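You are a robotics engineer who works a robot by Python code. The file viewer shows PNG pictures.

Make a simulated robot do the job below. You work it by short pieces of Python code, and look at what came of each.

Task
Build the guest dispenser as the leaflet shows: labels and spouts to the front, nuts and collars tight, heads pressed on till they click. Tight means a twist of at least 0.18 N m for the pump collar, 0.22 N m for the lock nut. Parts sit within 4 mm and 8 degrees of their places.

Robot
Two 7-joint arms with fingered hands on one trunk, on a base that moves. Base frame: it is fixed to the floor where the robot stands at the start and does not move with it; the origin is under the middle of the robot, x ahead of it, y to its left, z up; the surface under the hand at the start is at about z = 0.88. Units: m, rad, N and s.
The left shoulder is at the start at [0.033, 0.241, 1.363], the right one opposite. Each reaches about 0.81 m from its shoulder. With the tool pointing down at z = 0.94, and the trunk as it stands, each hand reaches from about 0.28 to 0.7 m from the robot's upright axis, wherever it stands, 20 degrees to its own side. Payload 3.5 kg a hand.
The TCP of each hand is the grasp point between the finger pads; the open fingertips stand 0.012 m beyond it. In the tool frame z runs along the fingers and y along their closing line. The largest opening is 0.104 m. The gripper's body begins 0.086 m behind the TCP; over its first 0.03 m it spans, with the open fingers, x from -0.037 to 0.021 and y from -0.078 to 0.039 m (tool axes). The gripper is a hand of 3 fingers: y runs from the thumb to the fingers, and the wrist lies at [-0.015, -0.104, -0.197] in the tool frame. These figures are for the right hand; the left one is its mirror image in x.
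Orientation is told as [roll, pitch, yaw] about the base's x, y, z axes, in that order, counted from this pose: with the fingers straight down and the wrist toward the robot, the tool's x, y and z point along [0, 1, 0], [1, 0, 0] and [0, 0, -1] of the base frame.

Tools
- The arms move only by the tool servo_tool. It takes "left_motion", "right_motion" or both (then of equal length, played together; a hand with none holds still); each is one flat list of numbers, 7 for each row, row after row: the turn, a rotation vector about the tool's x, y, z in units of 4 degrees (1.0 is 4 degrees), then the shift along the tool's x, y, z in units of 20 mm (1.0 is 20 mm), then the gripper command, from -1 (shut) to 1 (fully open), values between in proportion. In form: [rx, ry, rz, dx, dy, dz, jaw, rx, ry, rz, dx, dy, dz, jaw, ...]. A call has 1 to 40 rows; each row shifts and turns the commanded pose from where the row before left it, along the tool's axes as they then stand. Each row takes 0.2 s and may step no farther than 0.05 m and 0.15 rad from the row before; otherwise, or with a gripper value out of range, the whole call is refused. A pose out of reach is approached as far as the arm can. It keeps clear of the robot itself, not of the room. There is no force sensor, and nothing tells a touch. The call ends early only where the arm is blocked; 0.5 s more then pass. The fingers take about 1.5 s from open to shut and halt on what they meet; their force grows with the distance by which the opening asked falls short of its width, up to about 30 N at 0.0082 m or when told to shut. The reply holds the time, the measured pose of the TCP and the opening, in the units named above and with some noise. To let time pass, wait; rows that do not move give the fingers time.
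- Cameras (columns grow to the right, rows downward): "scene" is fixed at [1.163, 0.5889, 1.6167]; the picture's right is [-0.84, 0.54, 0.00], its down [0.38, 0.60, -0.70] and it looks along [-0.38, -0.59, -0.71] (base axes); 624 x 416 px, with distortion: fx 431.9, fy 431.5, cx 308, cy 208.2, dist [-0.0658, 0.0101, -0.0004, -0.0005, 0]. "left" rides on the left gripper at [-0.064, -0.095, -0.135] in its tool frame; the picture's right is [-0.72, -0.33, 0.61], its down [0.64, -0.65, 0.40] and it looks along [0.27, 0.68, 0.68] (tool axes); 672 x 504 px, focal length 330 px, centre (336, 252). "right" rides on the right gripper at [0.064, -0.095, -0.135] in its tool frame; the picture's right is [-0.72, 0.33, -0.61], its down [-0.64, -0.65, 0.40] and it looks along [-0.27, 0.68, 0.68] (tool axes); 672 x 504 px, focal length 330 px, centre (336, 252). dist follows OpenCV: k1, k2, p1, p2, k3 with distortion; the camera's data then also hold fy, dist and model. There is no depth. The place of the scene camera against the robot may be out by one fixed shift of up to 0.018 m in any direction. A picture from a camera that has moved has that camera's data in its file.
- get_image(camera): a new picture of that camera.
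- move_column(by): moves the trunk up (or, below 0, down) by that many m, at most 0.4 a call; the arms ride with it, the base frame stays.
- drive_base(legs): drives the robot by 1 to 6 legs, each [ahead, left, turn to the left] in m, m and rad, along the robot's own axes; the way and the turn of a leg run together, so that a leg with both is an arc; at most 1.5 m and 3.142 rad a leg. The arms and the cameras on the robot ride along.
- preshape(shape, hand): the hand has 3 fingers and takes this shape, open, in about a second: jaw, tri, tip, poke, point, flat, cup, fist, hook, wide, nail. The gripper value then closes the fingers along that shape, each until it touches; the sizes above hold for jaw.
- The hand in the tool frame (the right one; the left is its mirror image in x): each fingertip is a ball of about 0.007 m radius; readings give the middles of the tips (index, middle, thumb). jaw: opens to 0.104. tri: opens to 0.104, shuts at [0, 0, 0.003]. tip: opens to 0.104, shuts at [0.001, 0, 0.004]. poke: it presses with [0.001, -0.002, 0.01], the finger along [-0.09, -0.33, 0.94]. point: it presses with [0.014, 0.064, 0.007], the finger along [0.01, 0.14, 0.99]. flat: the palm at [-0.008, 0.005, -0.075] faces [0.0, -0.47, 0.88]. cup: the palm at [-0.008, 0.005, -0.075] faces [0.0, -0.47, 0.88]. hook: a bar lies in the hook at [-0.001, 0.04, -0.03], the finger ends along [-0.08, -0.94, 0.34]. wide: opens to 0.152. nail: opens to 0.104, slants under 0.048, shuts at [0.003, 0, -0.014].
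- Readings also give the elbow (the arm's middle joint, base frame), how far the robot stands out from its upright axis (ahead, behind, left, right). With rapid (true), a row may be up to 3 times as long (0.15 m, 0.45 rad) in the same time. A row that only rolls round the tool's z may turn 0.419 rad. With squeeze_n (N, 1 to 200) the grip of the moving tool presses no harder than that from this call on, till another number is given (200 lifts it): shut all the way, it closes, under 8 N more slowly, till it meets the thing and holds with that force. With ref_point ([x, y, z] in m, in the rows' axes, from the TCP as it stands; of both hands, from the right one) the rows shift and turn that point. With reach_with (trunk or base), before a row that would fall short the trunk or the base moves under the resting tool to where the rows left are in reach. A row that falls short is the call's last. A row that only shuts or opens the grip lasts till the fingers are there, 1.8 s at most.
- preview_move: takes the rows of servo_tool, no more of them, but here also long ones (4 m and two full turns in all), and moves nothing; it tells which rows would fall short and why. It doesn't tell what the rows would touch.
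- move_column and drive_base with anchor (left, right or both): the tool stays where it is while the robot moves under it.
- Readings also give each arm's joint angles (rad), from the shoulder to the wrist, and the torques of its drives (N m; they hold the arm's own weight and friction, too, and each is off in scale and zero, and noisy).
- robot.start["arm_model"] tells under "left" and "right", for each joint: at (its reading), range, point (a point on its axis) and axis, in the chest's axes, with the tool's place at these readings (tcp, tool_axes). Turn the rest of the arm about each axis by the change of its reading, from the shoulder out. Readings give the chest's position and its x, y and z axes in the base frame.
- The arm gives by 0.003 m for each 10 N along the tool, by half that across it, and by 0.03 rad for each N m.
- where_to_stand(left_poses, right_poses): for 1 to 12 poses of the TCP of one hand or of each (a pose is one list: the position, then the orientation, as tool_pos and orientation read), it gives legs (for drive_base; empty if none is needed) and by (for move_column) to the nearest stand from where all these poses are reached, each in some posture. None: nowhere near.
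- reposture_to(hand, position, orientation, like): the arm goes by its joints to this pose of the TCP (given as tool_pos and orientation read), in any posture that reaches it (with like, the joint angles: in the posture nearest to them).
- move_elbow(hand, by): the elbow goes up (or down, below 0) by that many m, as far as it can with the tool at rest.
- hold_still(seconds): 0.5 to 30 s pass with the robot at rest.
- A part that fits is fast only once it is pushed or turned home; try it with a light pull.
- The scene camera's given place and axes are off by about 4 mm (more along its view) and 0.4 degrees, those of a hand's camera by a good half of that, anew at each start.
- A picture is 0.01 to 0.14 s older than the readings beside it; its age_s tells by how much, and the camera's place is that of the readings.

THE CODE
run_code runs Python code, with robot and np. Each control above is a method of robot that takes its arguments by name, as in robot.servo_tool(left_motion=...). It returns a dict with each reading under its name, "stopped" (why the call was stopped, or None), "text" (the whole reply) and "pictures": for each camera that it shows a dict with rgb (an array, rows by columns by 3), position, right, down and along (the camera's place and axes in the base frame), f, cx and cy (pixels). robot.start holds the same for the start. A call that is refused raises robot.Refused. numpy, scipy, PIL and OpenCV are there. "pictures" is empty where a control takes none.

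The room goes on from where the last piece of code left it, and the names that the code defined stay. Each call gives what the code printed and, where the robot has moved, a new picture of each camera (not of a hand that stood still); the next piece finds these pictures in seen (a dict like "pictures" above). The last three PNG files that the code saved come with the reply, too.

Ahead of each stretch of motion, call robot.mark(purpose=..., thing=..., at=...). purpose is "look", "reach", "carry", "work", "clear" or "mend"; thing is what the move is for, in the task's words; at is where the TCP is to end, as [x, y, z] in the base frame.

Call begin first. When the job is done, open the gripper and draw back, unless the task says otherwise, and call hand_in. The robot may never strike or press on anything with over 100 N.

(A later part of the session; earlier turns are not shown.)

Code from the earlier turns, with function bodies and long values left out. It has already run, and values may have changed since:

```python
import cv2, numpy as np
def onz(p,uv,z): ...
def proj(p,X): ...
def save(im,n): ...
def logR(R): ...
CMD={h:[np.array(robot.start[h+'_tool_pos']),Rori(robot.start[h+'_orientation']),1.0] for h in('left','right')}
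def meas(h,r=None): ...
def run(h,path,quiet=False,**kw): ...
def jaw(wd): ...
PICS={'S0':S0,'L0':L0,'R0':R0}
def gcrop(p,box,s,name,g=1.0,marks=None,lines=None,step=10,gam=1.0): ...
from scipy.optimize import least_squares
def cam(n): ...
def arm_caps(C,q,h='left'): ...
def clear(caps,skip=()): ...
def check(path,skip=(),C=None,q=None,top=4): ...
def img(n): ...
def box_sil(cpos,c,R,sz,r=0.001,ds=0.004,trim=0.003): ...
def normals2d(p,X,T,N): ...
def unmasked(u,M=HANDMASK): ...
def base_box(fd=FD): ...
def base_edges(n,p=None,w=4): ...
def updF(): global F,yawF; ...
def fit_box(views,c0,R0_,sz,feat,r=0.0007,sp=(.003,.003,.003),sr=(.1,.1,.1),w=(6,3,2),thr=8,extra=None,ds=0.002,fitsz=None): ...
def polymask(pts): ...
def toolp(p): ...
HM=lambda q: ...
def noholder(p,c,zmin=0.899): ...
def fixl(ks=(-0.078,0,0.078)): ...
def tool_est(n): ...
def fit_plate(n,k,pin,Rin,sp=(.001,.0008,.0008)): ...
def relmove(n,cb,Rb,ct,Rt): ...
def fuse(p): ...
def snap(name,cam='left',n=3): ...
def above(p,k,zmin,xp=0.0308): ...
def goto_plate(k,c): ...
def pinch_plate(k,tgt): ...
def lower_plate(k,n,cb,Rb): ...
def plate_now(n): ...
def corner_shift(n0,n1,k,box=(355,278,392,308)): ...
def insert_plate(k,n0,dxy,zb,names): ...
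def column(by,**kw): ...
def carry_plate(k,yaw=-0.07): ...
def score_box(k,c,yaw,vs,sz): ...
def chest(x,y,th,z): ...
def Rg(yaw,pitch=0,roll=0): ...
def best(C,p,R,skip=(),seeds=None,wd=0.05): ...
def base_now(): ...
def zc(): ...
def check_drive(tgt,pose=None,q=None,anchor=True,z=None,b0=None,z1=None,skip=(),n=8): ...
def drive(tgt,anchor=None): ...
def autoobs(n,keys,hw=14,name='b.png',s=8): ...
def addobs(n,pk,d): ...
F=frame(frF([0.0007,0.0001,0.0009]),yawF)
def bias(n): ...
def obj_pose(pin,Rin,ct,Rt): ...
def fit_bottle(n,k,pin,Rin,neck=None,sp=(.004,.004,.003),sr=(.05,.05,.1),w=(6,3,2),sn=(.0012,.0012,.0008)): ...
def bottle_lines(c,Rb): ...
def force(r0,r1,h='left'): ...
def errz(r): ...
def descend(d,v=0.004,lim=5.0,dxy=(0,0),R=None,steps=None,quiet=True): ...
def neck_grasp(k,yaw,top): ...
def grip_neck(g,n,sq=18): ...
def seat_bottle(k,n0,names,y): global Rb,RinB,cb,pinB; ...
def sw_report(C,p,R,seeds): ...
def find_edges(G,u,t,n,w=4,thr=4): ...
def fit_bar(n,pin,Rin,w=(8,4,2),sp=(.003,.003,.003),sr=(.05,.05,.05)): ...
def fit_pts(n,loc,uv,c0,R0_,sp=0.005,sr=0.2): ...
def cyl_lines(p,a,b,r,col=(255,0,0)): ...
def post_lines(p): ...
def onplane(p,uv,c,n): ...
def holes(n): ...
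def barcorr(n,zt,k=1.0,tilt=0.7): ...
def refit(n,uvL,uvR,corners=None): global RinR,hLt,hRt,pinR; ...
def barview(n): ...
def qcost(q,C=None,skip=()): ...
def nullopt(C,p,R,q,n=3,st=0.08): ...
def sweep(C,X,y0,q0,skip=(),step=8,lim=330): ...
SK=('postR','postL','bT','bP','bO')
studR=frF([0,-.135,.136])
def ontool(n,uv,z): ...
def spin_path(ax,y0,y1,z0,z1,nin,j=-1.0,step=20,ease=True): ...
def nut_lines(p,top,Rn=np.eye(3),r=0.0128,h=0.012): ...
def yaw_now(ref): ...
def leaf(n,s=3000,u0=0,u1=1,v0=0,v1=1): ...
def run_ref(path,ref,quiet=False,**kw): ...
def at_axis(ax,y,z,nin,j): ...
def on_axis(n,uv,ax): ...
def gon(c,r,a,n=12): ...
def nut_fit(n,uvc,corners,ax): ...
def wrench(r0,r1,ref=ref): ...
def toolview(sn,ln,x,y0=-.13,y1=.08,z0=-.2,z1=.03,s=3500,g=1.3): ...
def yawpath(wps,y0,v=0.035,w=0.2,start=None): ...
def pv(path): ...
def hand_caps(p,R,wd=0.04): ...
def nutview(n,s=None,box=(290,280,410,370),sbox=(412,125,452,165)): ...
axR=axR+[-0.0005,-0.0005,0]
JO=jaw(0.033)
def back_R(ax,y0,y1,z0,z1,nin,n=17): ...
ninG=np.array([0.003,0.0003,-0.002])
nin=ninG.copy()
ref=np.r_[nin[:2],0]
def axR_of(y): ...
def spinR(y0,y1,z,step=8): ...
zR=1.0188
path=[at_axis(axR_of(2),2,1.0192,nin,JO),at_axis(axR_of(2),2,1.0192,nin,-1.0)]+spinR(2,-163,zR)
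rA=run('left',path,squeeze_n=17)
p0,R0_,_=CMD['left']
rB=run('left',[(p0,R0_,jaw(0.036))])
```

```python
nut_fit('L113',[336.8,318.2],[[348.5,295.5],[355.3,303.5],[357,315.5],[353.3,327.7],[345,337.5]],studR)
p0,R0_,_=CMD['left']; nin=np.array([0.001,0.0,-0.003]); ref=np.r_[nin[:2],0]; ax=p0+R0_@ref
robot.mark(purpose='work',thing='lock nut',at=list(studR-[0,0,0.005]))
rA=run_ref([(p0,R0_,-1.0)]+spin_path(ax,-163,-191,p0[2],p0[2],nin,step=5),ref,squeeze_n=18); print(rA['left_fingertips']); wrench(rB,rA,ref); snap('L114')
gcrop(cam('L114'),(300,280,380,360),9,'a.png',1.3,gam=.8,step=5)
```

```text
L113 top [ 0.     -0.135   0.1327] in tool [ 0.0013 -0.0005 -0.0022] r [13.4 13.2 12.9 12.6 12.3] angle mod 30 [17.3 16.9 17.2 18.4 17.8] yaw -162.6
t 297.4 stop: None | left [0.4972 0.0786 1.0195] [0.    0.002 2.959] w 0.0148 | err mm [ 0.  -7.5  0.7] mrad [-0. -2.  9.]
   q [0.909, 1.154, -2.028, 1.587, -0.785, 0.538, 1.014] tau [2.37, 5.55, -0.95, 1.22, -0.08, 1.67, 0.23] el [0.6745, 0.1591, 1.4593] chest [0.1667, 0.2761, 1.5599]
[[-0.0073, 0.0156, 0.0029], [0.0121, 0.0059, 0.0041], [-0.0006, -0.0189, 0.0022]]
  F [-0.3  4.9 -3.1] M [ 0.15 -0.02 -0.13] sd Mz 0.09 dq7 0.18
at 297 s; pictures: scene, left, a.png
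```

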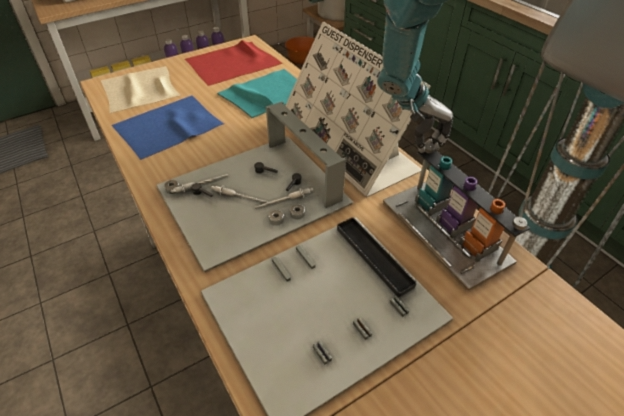

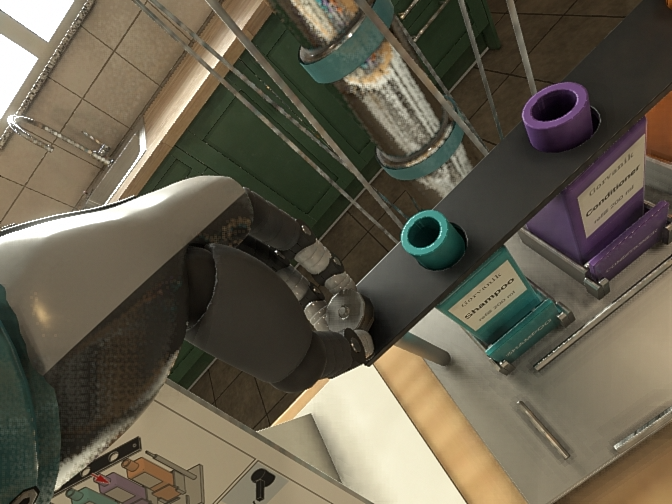

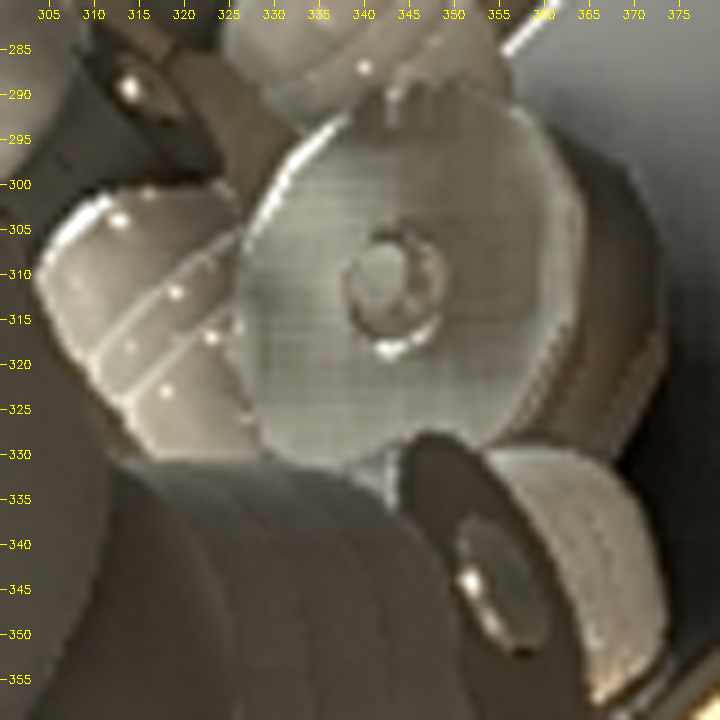

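```python
nut_fit('L114',[344.3,311.7],[[358.7,292.5],[364.2,302],[364,314.5],[358.5,326],[326.3,307.5]],studR)
p0,R0_,_=CMD['left']
rC=run('left',[(p0,R0_,jaw(0.034))]); wrench(rC,rA,np.array([-0.006,0,0])); print(rC['left_fingertips'])
snap('L115'); gcrop(cam('L115'),(300,280,380,360),9,'a.png',1.3,gam=.8,step=5)
```

```text
L114 top [-0.0003 -0.1345  0.1326] in tool [-0.0041  0.0001 -0.0017] r [12.7 12.8 12.9 12.8 13.4] angle mod 30 [6.7 5.6 6.  7.7 2.1] yaw 169.6
t 298.9 stop: None | left [0.4971 0.083  1.0178] [-0.006  0.003  2.958] w 0.0363 | err mm [-0.1 -3.1 -1. ] mrad [ 5. -4.  8.]
   q [0.906, 1.152, -2.033, 1.588, -0.789, 0.538, 1.016] tau [6.45, 4.9, 2.7, 1.25, 0.27, 0.47, 0.12] el [0.6752, 0.1597, 1.4598] chest [0.1671, 0.278, 1.5616]
  F [ 1.3  6.6 -2.6] M [ 0.03  0.01 -0.13] sd Mz 0.09 dq7 0.11
[[-0.0062, 0.0248, 0.0043], [0.0108, 0.0244, 0.0034], [-0.0001, -0.025, 0.0029]]
at 299 s; pictures: scene, left, a.png
```

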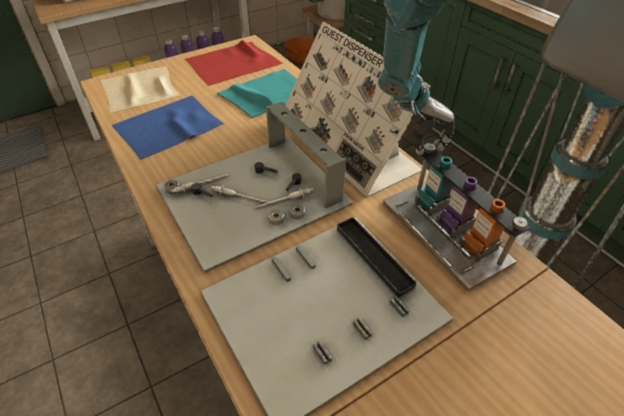

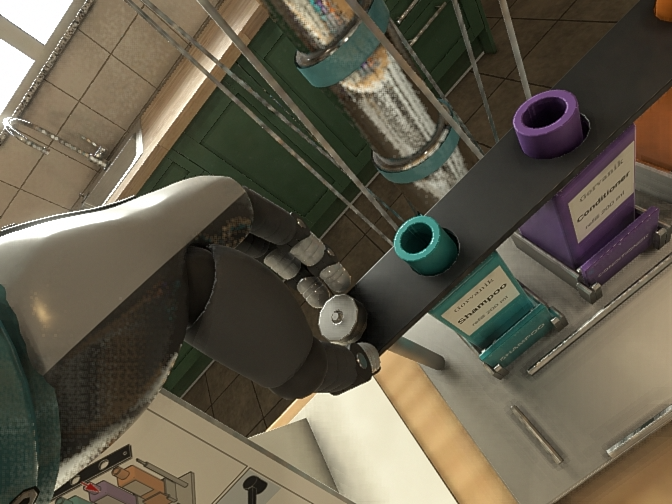

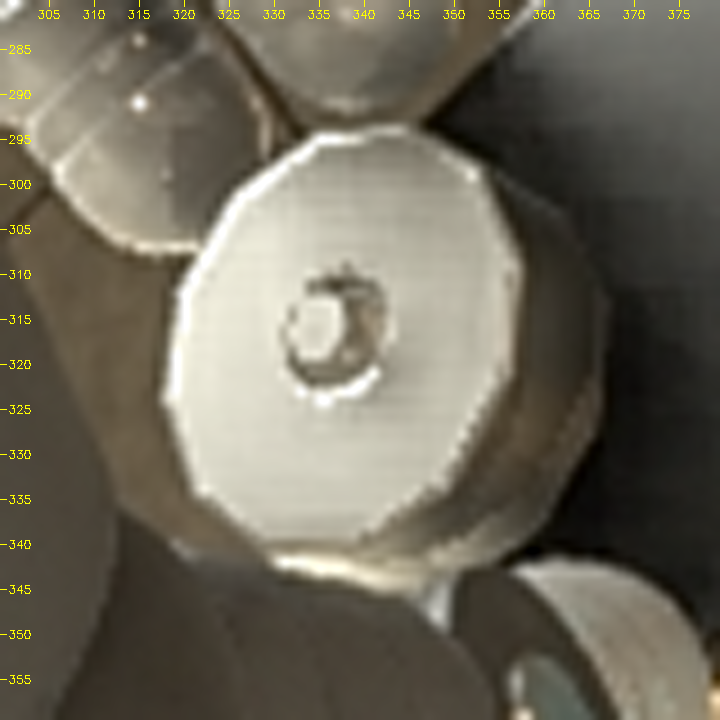

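```python
nut_fit('L115',[337,316.5],[[344.3,293.3],[352.5,298.5],[357.3,309],[355.5,322],[349,333.5],[318,323.5]],studR)
p0,R0_,_=CMD['left']; t,R=toolp(cam('L115')); X=on_axis('L115',[337,316.5],studR); ax=p0+(X-t)
nin=np.array([0.0025,0.0,-0.003]); ref=np.r_[nin[:2],0]; z=p0[2]
path=[at_axis(ax,-189,z,nin,JO)]+spin_path(ax,-189,-156,z,z,nin,j=JO,step=8,ease=False)
rB=run('left',path); snap('L116'); gcrop(cam('L116'),(300,280,380,360),9,'a.png',1.3,gam=.8,step=5,marks=[toolp(cam('L116'))[0]+toolp(cam('L116'))[1]@[0.0025,0,-0.0025]])
```

```text
L115 top [-0.0005 -0.1341  0.1326] in tool [ 0.0001 -0.0007 -0.0036] r [12.8 12.6 12.9 12.7 12.8 13. ] angle mod 30 [2.6 1.9 0.2 0.2 0.7 0.2] yaw 169.5
t 300.6 stop: None | left [0.4972 0.0847 1.0189] [-0.006  0.001 -2.72 ] w 0.0332 | err mm [ 0.4 -3.5  0.1] mrad [6. 2. 3.]
   q [0.569, 1.281, -1.756, 1.724, -0.375, 0.164, 0.965] tau [3.48, 6.83, 2.77, 1.29, 0.17, 0.6, 0.03] el [0.69, 0.2079, 1.4609] chest [0.1671, 0.278, 1.5616]
at 301 s; pictures: scene, left, a.png
```

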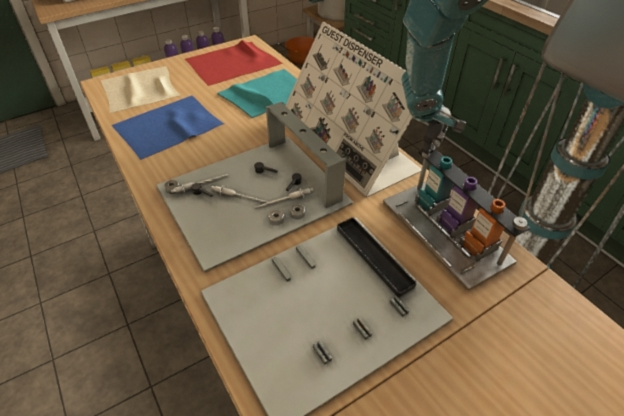

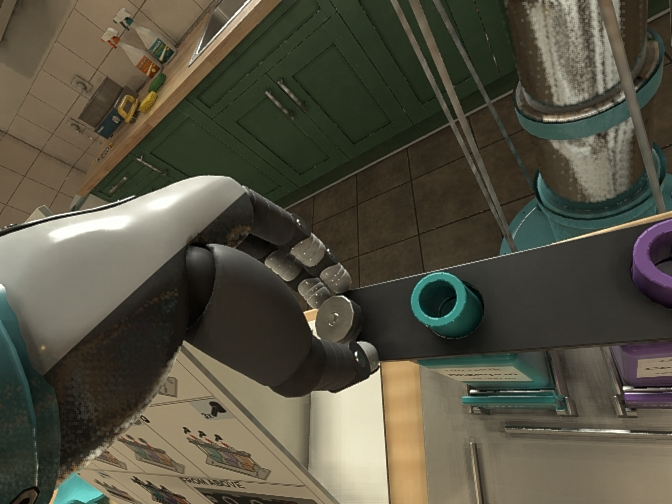

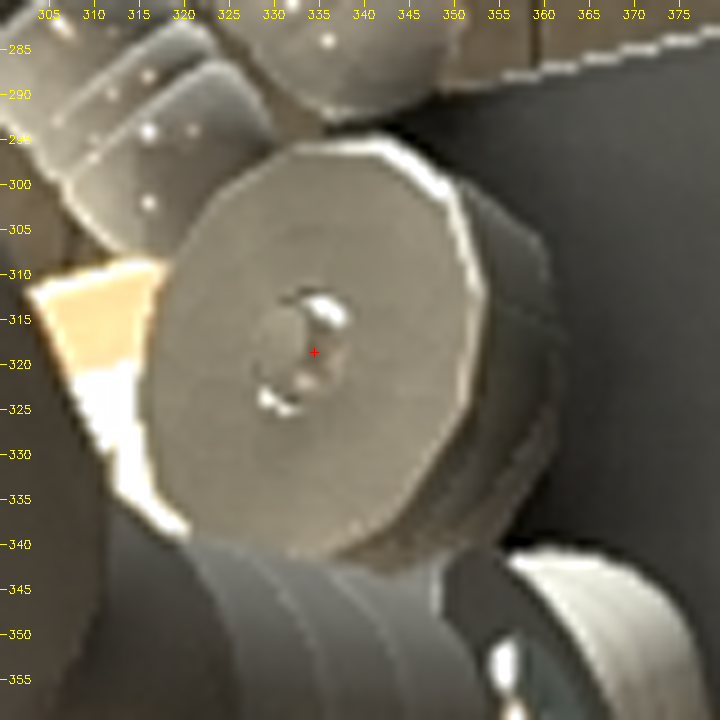

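```python
nut_fit('L116',[333.3,318.7],[[341.7,295],[349.5,300.5],[353.2,311.5],[351,324.5]],studR)
JG=jaw(0.017)
rA=run_ref([at_axis(ax,-156,z,nin,JG)]+spin_path(ax,-156,-188,z,z,nin,j=JG,step=7),ref,squeeze_n=30); print(rA['left_fingertips']); wrench(rC,rA,ref); snap('L117')
gcrop(cam('L117'),(300,280,380,360),9,'a.png',1.2,gam=.8,step=5)
```

```text
L116 top [ 0.0001 -0.1351  0.1346] in tool [ 0.0025 -0.0004 -0.0037] r [13.2 13.1 12.8 12.5] angle mod 30 [4.7 5.3 4.6 4.1] yaw -155.9
t 303.3 stop: None | left [0.4993 0.0834 1.0187] [0.    0.004 3.015] w 0.0201 | err mm [ 1.1 -5.  -0.1] mrad [-1. -4. 13.]
   q [0.894, 1.175, -2.028, 1.606, -0.757, 0.499, 1.014] tau [4.04, 4.31, 0.98, 2.31, 0.15, 1.43, 0.07] el [0.6786, 0.1645, 1.4611] chest [0.1673, 0.2775, 1.5616]
[[-0.0064, 0.0201, 0.0039], [0.0123, 0.0134, 0.0021], [-0.0029, -0.0175, 0.0031]]
  F [-1.3  3.8 -0.7] M [ 0.01  0.01 -0.24] sd Mz 0.09 dq7 -0.05
at 303 s; pictures: scene, left, a.png
```

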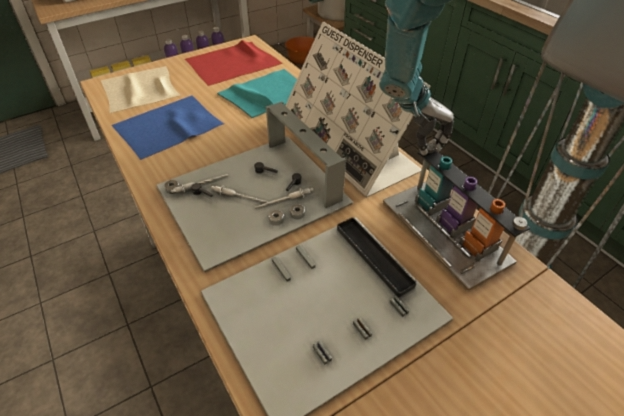

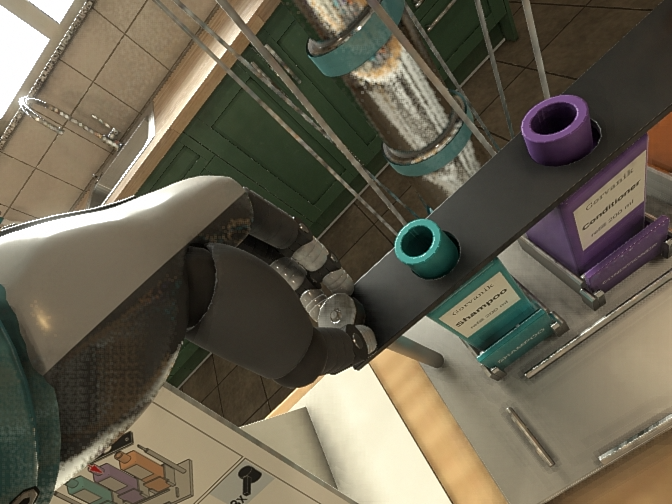

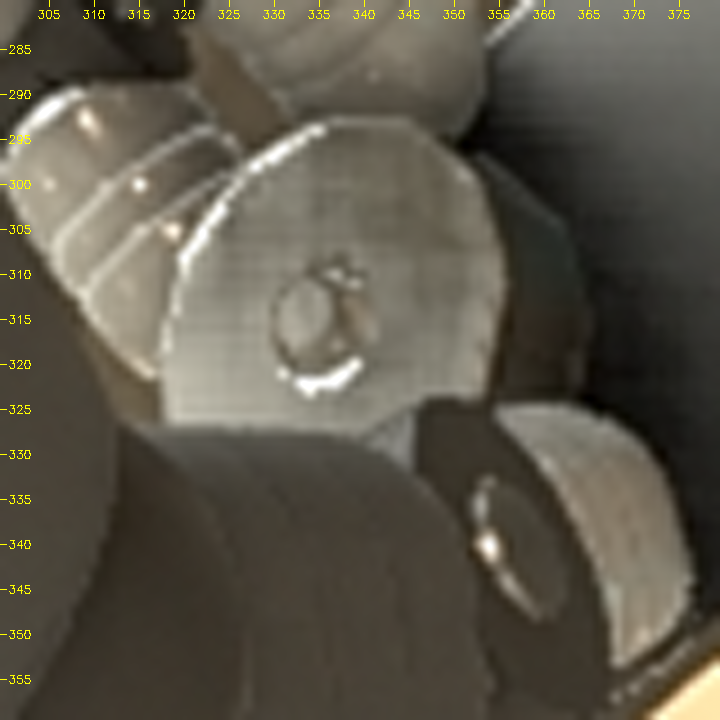

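```python
nut_fit('L117',[336,315.8],[[344,292.7],[352.5,299.3],[356,310.5],[354,323]],studR)
JG=jaw(0.012); nin2=np.array([0.004,0.0,-0.003])
rA=run('left',[at_axis(ax,-188,z,nin2,JG)]+spin_path(ax,-188,-204,z,z,nin2,j=JG,step=6,ease=False),squeeze_n=30); print(rA['left_fingertips']); snap('L118')
rC=run('left',[at_axis(ax,-204,z,nin2,JO)]); wrench(rC,rA,np.array([0.002,0,0])); snap('L119')
save(np.hstack([gcrop(cam(n),(300,280,380,360),9,None,1.2,gam=.8,step=5) for n in('L118','L119')]),'a.png')
```

```text
L117 top [-0.0003 -0.1346  0.1329] in tool [ 0.001   0.0008 -0.0025] r [13.  12.7 12.9 13. ] angle mod 30 [ 3.5 29.6 28.4 29.6] yaw 172.8
t 304.6 stop: None | left [0.5011 0.0851 1.0193] [-0.007  0.001  2.734] w 0.0176 | err mm [ 1.6 -4.5  0.5] mrad [ 6. -4. 11.]
   q [0.963, 1.107, -2.07, 1.559, -0.895, 0.66, 0.962] tau [5.35, 3.51, 1.53, 1.26, 0.18, 0.79, 0.12] el [0.6679, 0.1439, 1.4585] chest [0.1671, 0.2776, 1.5616]
[[-0.006, 0.0141, 0.0035], [0.0112, 0.0145, 0.0029], [-0.0024, -0.016, 0.0016]]
t 306.2 stop: None | left [0.4999 0.0859 1.0186] [-0.006  0.004  2.731] w 0.0363 | err mm [ 0.4 -3.7 -0.2] mrad [ 4. -6.  8.]
   q [0.962, 1.105, -2.072, 1.559, -0.895, 0.658, 0.962] tau [6.52, 5.07, 2.59, 1.0, 0.22, 0.43, 0.11] el [0.6679, 0.1439, 1.4585] chest [0.1669, 0.2778, 1.5616]
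  F [-1.6  1.6 -2.9] M [ 0.08 -0.02 -0.1 ] sd Mz 0.09 dq7 0.01
at 306 s; pictures: scene, left, a.png
```

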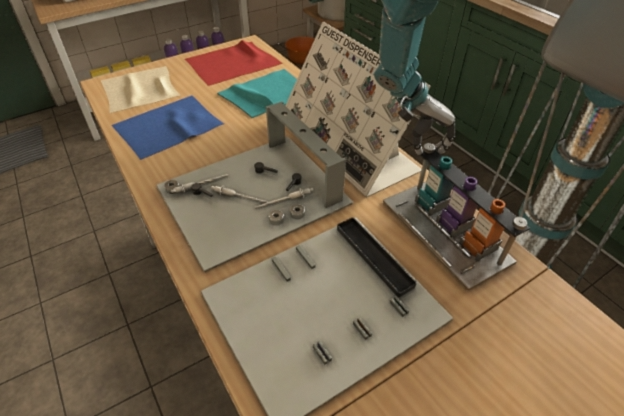

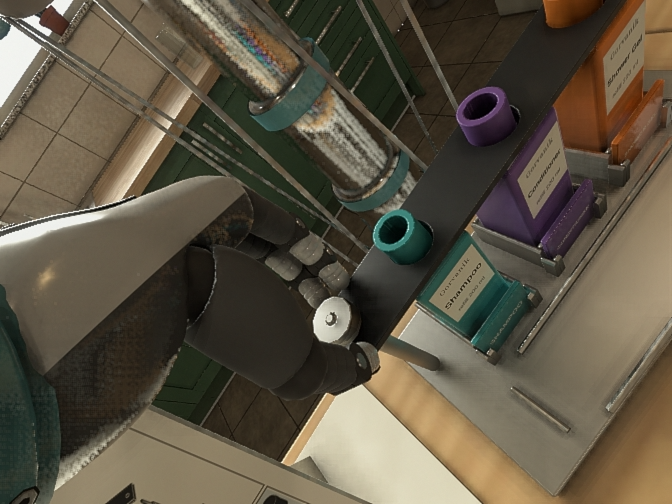

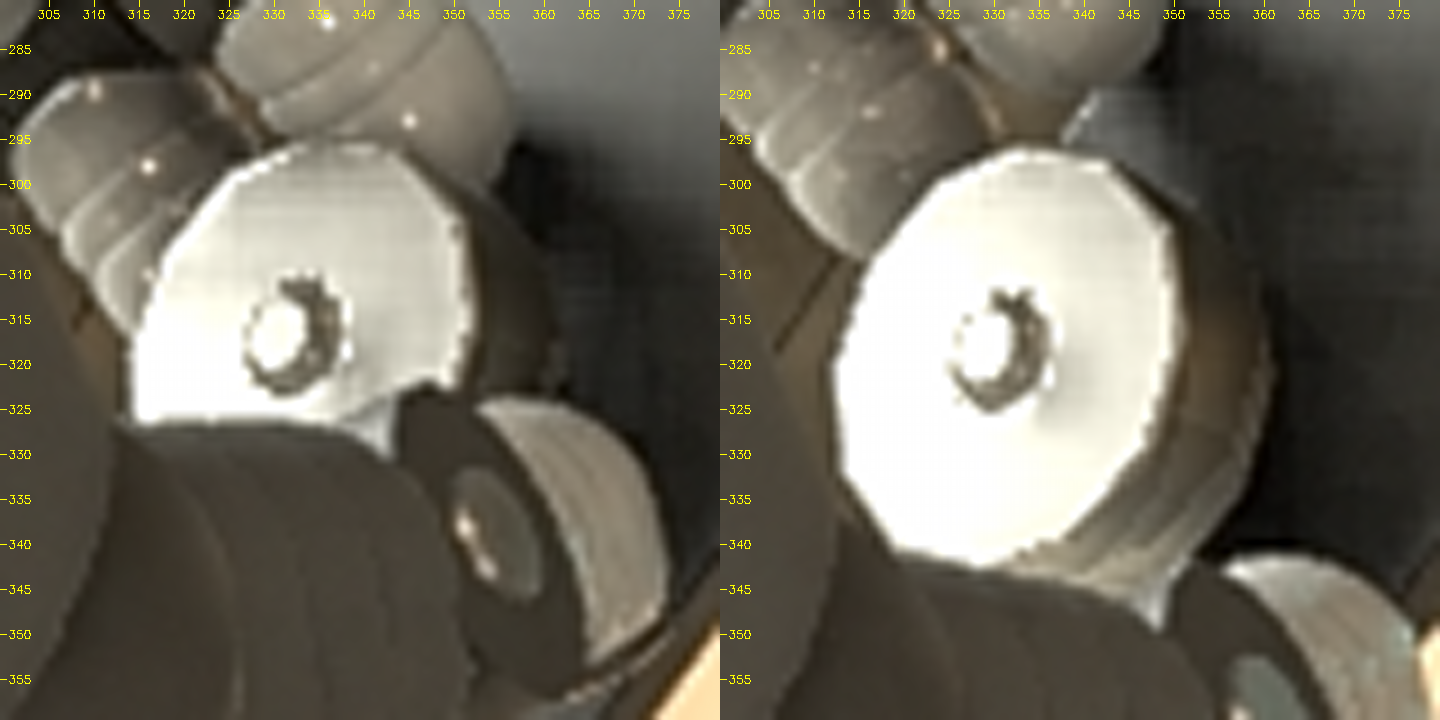

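```python
nut_fit('L118',[332.7,317],[[342.7,296.2],[350.5,303],[352.2,314.5],[324.5,299],[317.3,309]],studR)
nut_fit('L119',[331.2,318.7],[[333,295.7],[343,297.7],[349.7,305],[351,317],[347,329.5],[338.5,339],[312.3,320.5],[313,332.5]],studR)
save(np.hstack([gcrop(cam(n),(u-14,v-14,u+14,v+14),10,None,g,gam=.9,step=5) for n,u,v,g in(('L94',331,320,1.6),('L111',331,318,1.3),('L113',337,318,1.4),('L116',333,319,1.4),('L119',331,319,.9))]),'a.png')
```

```text
L118 top [-0.0003 -0.1341  0.1338] in tool [ 0.0029  0.0013 -0.0029] r [12.2 12.7 12.7 13.2 13. ] angle mod 30 [8.9 5.7 5.9 8.9 9.6] yaw 156.6
L119 top [-0.0002 -0.1345  0.1338] in tool [ 0.0036  0.0004 -0.0038] r [12.9 12.7 13.  12.8 12.7 12.6 13.4 13.4] angle mod 30 [7.  3.7 3.7 4.  4.6 4.4 4.4 4.4] yaw 156.4
at 306 s; pictures: a.png
```

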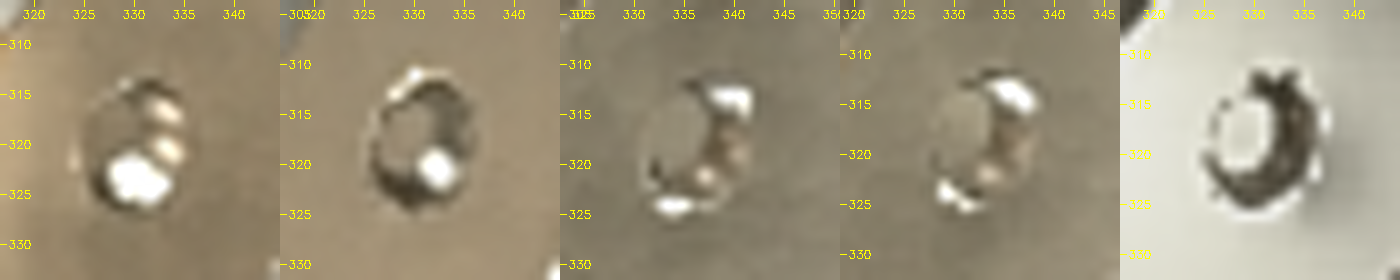

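```python
nin2=np.array([0.0032,0.0,-0.003]); JG=jaw(0.011)
path=spin_path(ax,-204,-162,z,z,nin2,j=JO,step=8.3,ease=False)
run('left',path,quiet=True); snap('L120')
rA=run('left',[at_axis(ax,-162,z,nin2,JG)]+spin_path(ax,-162,-200,z,z,nin2,j=JG,step=7,ease=False),squeeze_n=30); print(rA['left_fingertips']); wrench(rC,rA,np.array([0.002,0,0])); snap('L121')
save(np.hstack([gcrop(cam(n),(300,280,380,360),9,None,1.1,gam=.9,step=5) for n in('L120','L121')]),'a.png')
```

```text
t 309.6 stop: None | left [0.4957 0.0912 1.0185] [-0.005 -0.009  2.797] w 0.0156 | err mm [-3.3  2.3 -0.3] mrad [8. 7. 4.]
   q [0.923, 1.126, -2.042, 1.576, -0.866, 0.623, 0.972] tau [10.23, 7.22, 4.38, -2.09, -0.64, -0.84, -0.13] el [0.6726, 0.151, 1.4581] chest [0.1649, 0.2783, 1.5609]
[[-0.0049, 0.0074, 0.0012], [0.0123, 0.0164, 0.0033], [-0.0105, 0.0031, -0.004]]
  F [ 5.9 -5.7  1. ] M [ 0.01 -0.03 -0.11] sd Mz 0.09 dq7 -0.24
at 310 s; pictures: scene, left, a.png
```

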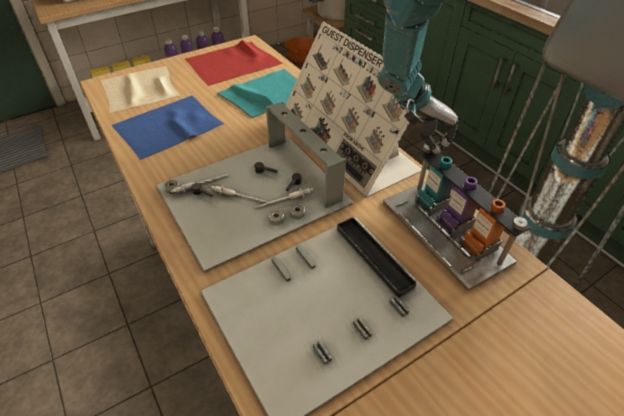

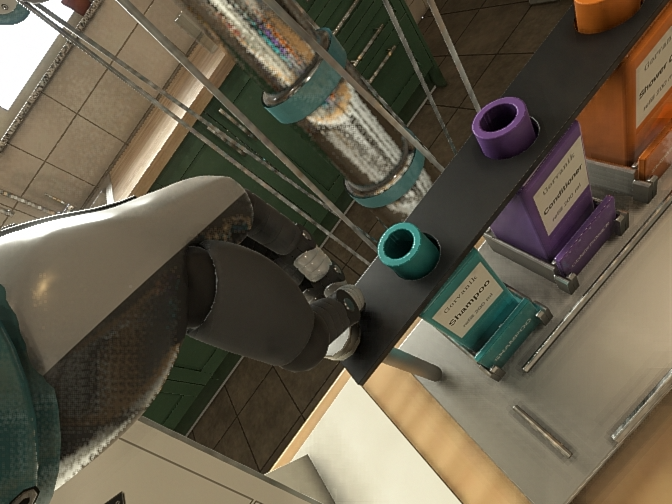

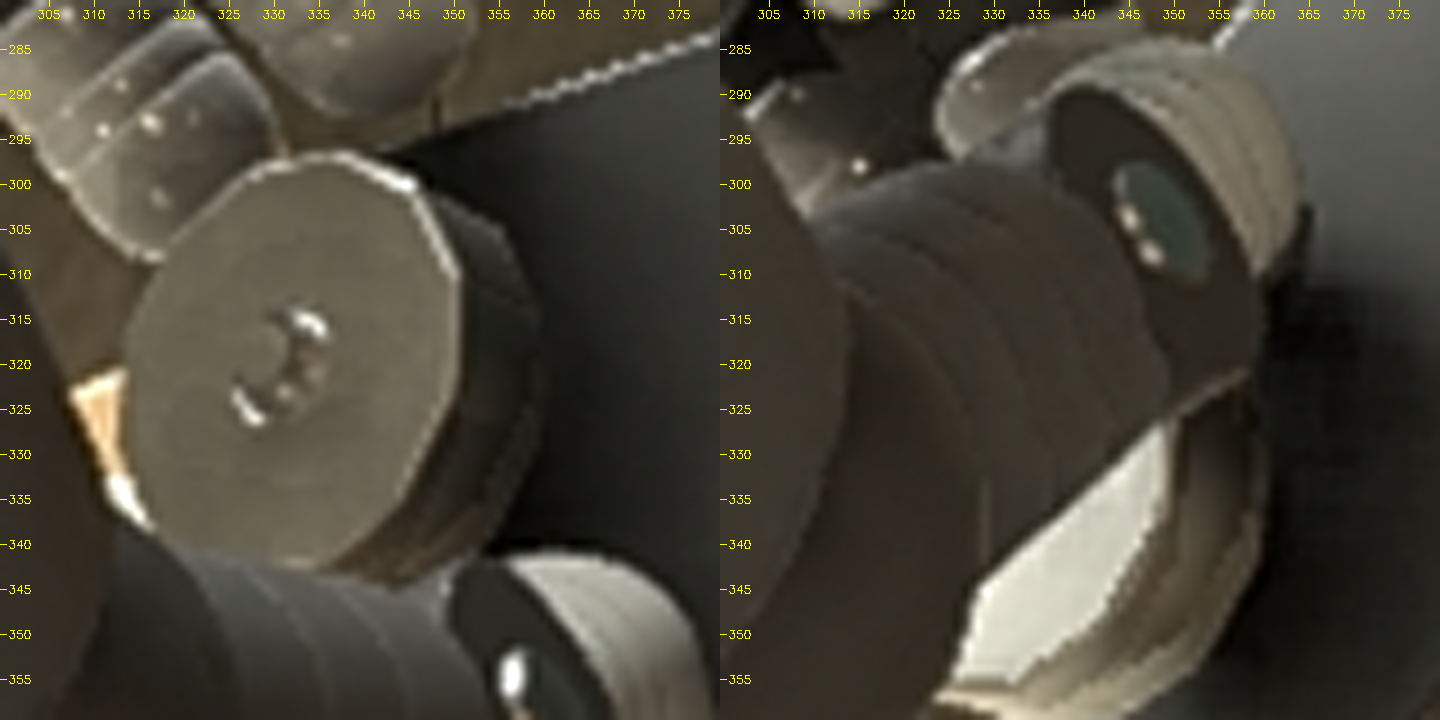

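```python
nut_fit('L120',[330.7,320.3],[[336.7,296.3],[345.5,300],[350.5,310],[350,322],[344,334.5]],studR)
rC=run('left',[at_axis(ax,-200,z,nin2,JO)]); snap('L122')
gcrop(cam('L122'),(300,280,380,360),10,'a.png',1.0,gam=.9,step=5)
```

```text
L120 top [-0.0005 -0.1347  0.133 ] in tool [ 0.0046  0.0003 -0.0031] r [13.3 13.4 13.2 12.9 12.6] angle mod 30 [6.3 6.4 6.  8.2 7. ] yaw -161.8
t 311.0 stop: None | left [0.5002 0.0859 1.0183] [-0.004 -0.001  2.797] w 0.0353 | err mm [ 1.2 -3.  -0.5] mrad [ 4. -0.  4.]
   q [0.929, 1.126, -2.04, 1.567, -0.867, 0.628, 0.972] tau [6.16, 5.14, 2.75, 1.05, 0.29, 0.39, 0.09] el [0.6675, 0.1495, 1.4598] chest [0.1662, 0.2783, 1.5608]
at 311 s; pictures: scene, left, a.png
```

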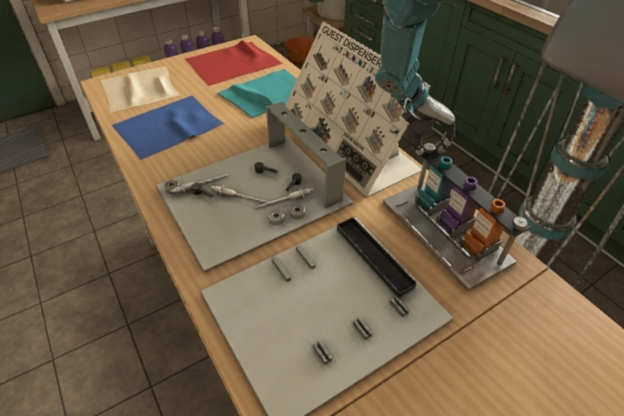

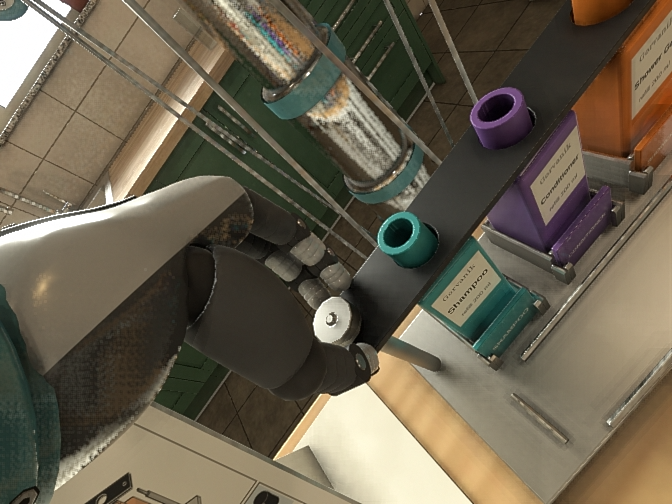

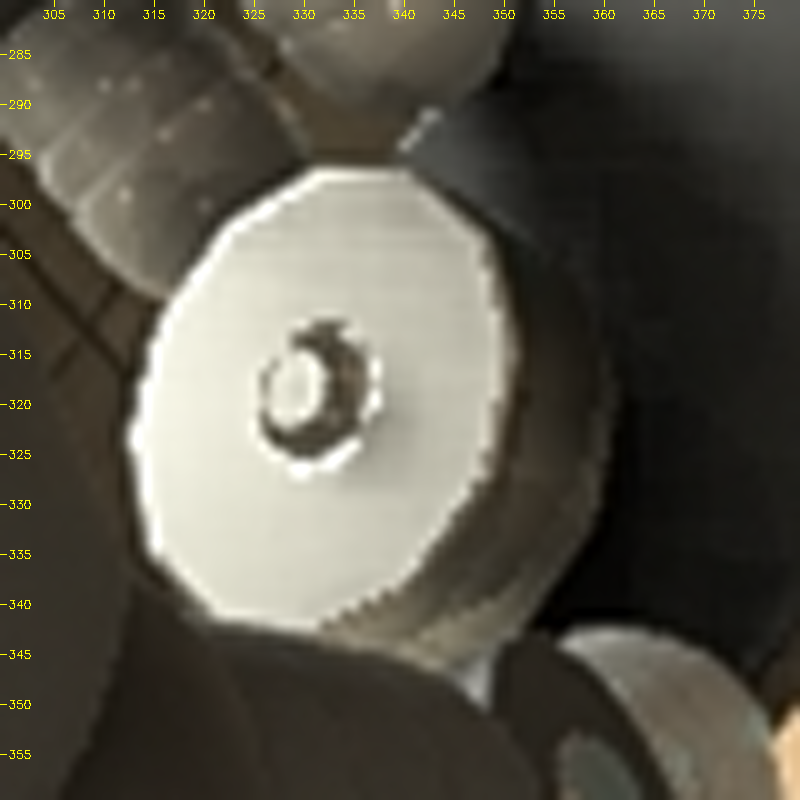

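```python
def gon_fit(n,uvc,a0,ax,r0=0.013,arc=None,show=False):
    c_=cam(n); top=on_axis(n,uvc,ax); G=PICS[n]['f32']; x=np.array([0,0,np.radians(a0),r0])
    def pts(x):
        V=gon(top+[x[0],x[1],0],x[3],x[2]); s=np.array([.2,.35,.5,.65,.8]); P=(V[:-1,None]*(1-s)[None,:,None]+V[1:,None]*s[None,:,None]).reshape(-1,3); T=np.repeat(V[1:]-V[:-1],5,0); return P,T
    for w in(2,1.5,1.2):
        P,T=pts(x); u=proj(c_,P); tt=proj(c_,P+T*0.01)-u; tt/=np.linalg.norm(tt,axis=1)[:,None]; nn=np.c_[tt[:,1],-tt[:,0]]
        q,ok,off=find_edges(G,u,tt,nn,w,6)
        s=least_squares(lambda x:((proj(c_,pts(x)[0])-q)*nn).sum(1)[ok],x,loss='cauchy',f_scale=0.3,x_scale=[.001,.001,.05,.001]); x=s.x
    return np.degrees(x[2])%30,float(np.mean(np.log1p((s.fun/0.3)**2))),ok.sum(),x
for n,uv in(('L109',[330.5,317.8]),('L111',[331,318]),('L113',[336.8,318.2]),('L115',[337,316.5]),('L116',[333.3,318.7]),('L119',[331.2,318.7]),('L120',[330.7,320.3]),('L122',[331.5,319.3])):
    rs=sorted([gon_fit(n,uv,a,studR) for a in range(0,30,5)],key=lambda r:r[1]); print(n,[(round(r[0],1),round(r[1],2),r[2]) for r in rs[:3]])
nut_fit('L122',[331.5,319.3],[[331,296],[340.3,296.5],[348.3,303],[351,314.5],[348.3,327],[340.5,338]],studR)
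```

```text
L109 [(np.float64(17.9), 0.6, np.int64(48)), (np.float64(20.4), 0.88, np.int64(52)), (np.float64(21.0), 0.92, np.int64(54))]
L111 [(np.float64(13.8), 0.74, np.int64(58)), (np.float64(13.4), 0.75, np.int64(59)), (np.float64(13.4), 0.75, np.int64(59))]
L113 [(np.float64(14.4), 0.25, np.int64(59)), (np.float64(14.3), 0.26, np.int64(60)), (np.float64(14.4), 0.27, np.int64(60))]
L115 [(np.float64(1.8), 0.42, np.int64(59)), (np.float64(1.8), 0.42, np.int64(59)), (np.float64(1.8), 0.42, np.int64(59))]
L116 [(np.float64(0.8), 0.25, np.int64(55)), (np.float64(29.2), 0.28, np.int64(57)), (np.float64(0.7), 0.29, np.int64(56))]
L119 [(np.float64(6.0), 0.29, np.int64(60)), (np.float64(6.0), 0.31, np.int64(60)), (np.float64(6.0), 0.31, np.int64(60))]
L120 [(np.float64(5.4), 0.44, np.int64(56)), (np.float64(4.8), 0.45, np.int64(55)), (np.float64(4.8), 0.46, np.int64(56))]
L122 [(np.float64(15.0), 0.23, np.int64(60)), (np.float64(15.1), 0.24, np.int64(60)), (np.float64(15.1), 0.24, np.int64(60))]
L122 top [-0.0003 -0.1343  0.1328] in tool [ 0.0041  0.0007 -0.0028] r [13.5 13.  12.9 12.7 12.6 12.5] angle mod 30 [18.  18.7 16.2 15.3 15.7 14. ] yaw 160.3
at 311 s; pictures: none, as the robot has not moved
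```

```python
ax=studR+[-0.0003,0.0033,0]; nin=np.array([0.002,0.0002,-0.003]); ref=np.r_[nin[:2],0]; JO=jaw(0.033)
path=[at_axis(ax,-194,z,nin,JO)]+spin_path(ax,-194,-124,z,z,nin,j=JO,step=8.3,ease=False)
print(pv(path)); check(path,skip=SK)
rB=run('left',path); snap('L123')
def nut_auto(n,ax,guess=(333,318.5),r0=0.013):
    best_=None
    for du in(-3,0,3):
      for dv in(-3,0,3):
        for a in(0,10,20):
            try: r=gon_fit(n,[guess[0]+du,guess[1]+dv],a,ax,r0)
            except Exception: continue
            sc=(r[1]*r[2]+(60-r[2])*1.5)/60+abs(r[3][3]-r0)*500
            if best_ is None or sc<best_[0]: best_=(sc,r,on_axis(n,[guess[0]+du,guess[1]+dv],ax)+[r[3][0],r[3][1],0])
    uv=proj(cam(n),best_[2]); t,R=toolp(cam(n)); X=onz(cam(n),uv,F[0][2]+0.1335)
    print(n,'angle',round(best_[1][0],1),'score',round(best_[0],2),'uv',np.round(uv,1),'in tool',R.T@(X-t)); return best_[1][0],R.T@(X-t)
nut_auto('L123',studR); gcrop(cam('L123'),(300,280,380,360),10,'a.png',1.2,gam=.9,step=5)
```

```text
every row is in reach
  clearance [((0.014, 8), ('palm2', 'leaflet')), ((0.019, 10), ('mid', 'leaflet')), ((0.031, 10), ('palm', 'leaflet')), ((0.033, 1), ('body', 'leaflet'))] q end [-0.42  1.19 -0.7   1.86 -0.16 -0.17  0.9 ]
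t 313.7 stop: None | left [0.502  0.0831 1.0196] [ 0.009  0.009 -2.158] w 0.0312 | err mm [ 5.2 -3.6  0.8] mrad [  2. -12.   6.]
   q [-0.387, 1.206, -0.735, 1.866, -0.211, -0.187, 0.969] tau [0.57, 5.83, 0.67, 4.59, 0.48, 1.54, 0.42] el [0.6853, 0.2934, 1.4372] chest [0.1684, 0.277, 1.5606]
L123 angle 11.4 score 1.09 uv [338.6 318. ] in tool [-0.0003 -0.0018 -0.0031]
at 314 s; pictures: scene, left, a.png
```

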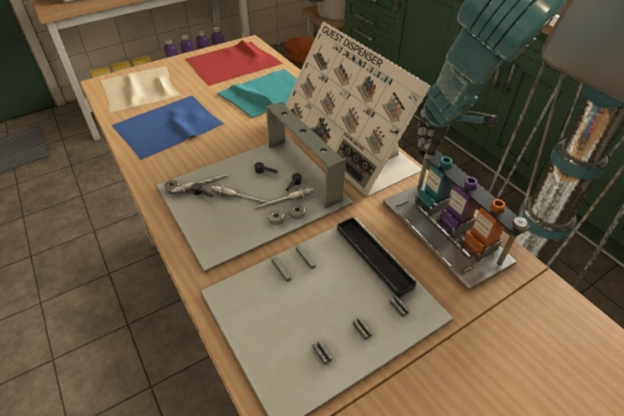

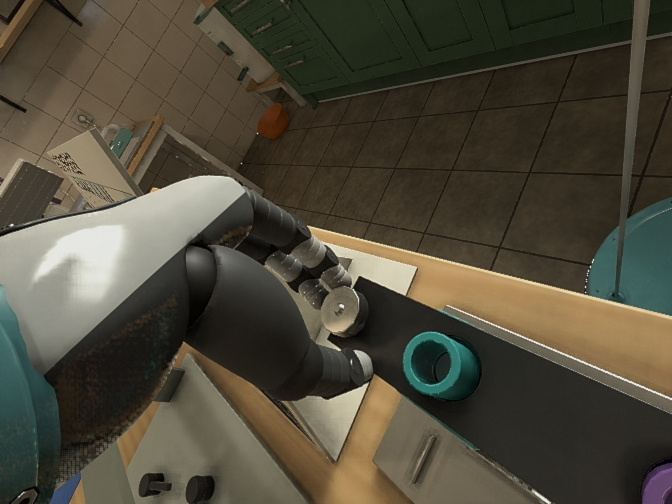

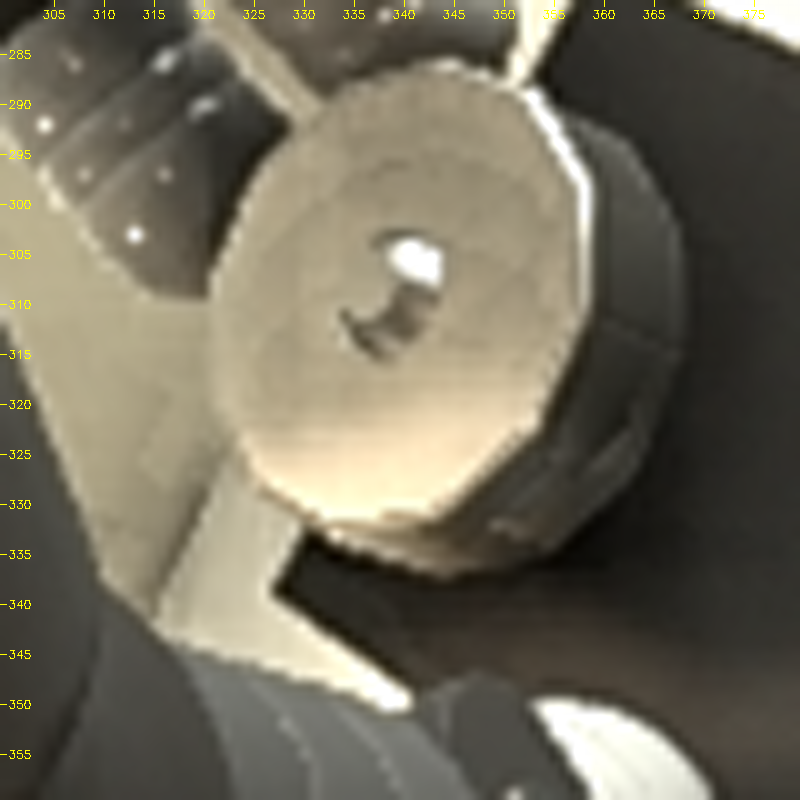

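```python
z=1.0212
rB=run('left',[at_axis(ax,-124,z+0.0005,nin,JO),at_axis(ax,-124,z,nin,JO)]); print(rB['left_fingertips']); snap('L124')
nut_auto('L124',studR); gcrop(cam('L124'),(300,280,380,360),10,'a.png',1.2,gam=.9,step=5)
```

```text
t 314.7 stop: None | left [0.5042 0.083  1.0219] [ 0.016  0.008 -2.159] w 0.0317 | err mm [ 7.4 -3.7  0.7] mrad [ -2. -18.   5.]
   q [-0.396, 1.215, -0.726, 1.873, -0.215, -0.192, 0.97] tau [0.71, 3.93, 0.59, 6.18, 0.7, 2.68, 0.74] el [0.682, 0.2944, 1.4376] chest [0.1695, 0.2771, 1.5622]
[[-0.0063, 0.0241, 0.0039], [0.0115, 0.0232, 0.0041], [0.0021, -0.0265, 0.0033]]
L124 angle 6.8 score 1.21 uv [328.1 317.8] in tool [ 0.0072  0.0049 -0.0001]
at 315 s; pictures: scene, a.png
```

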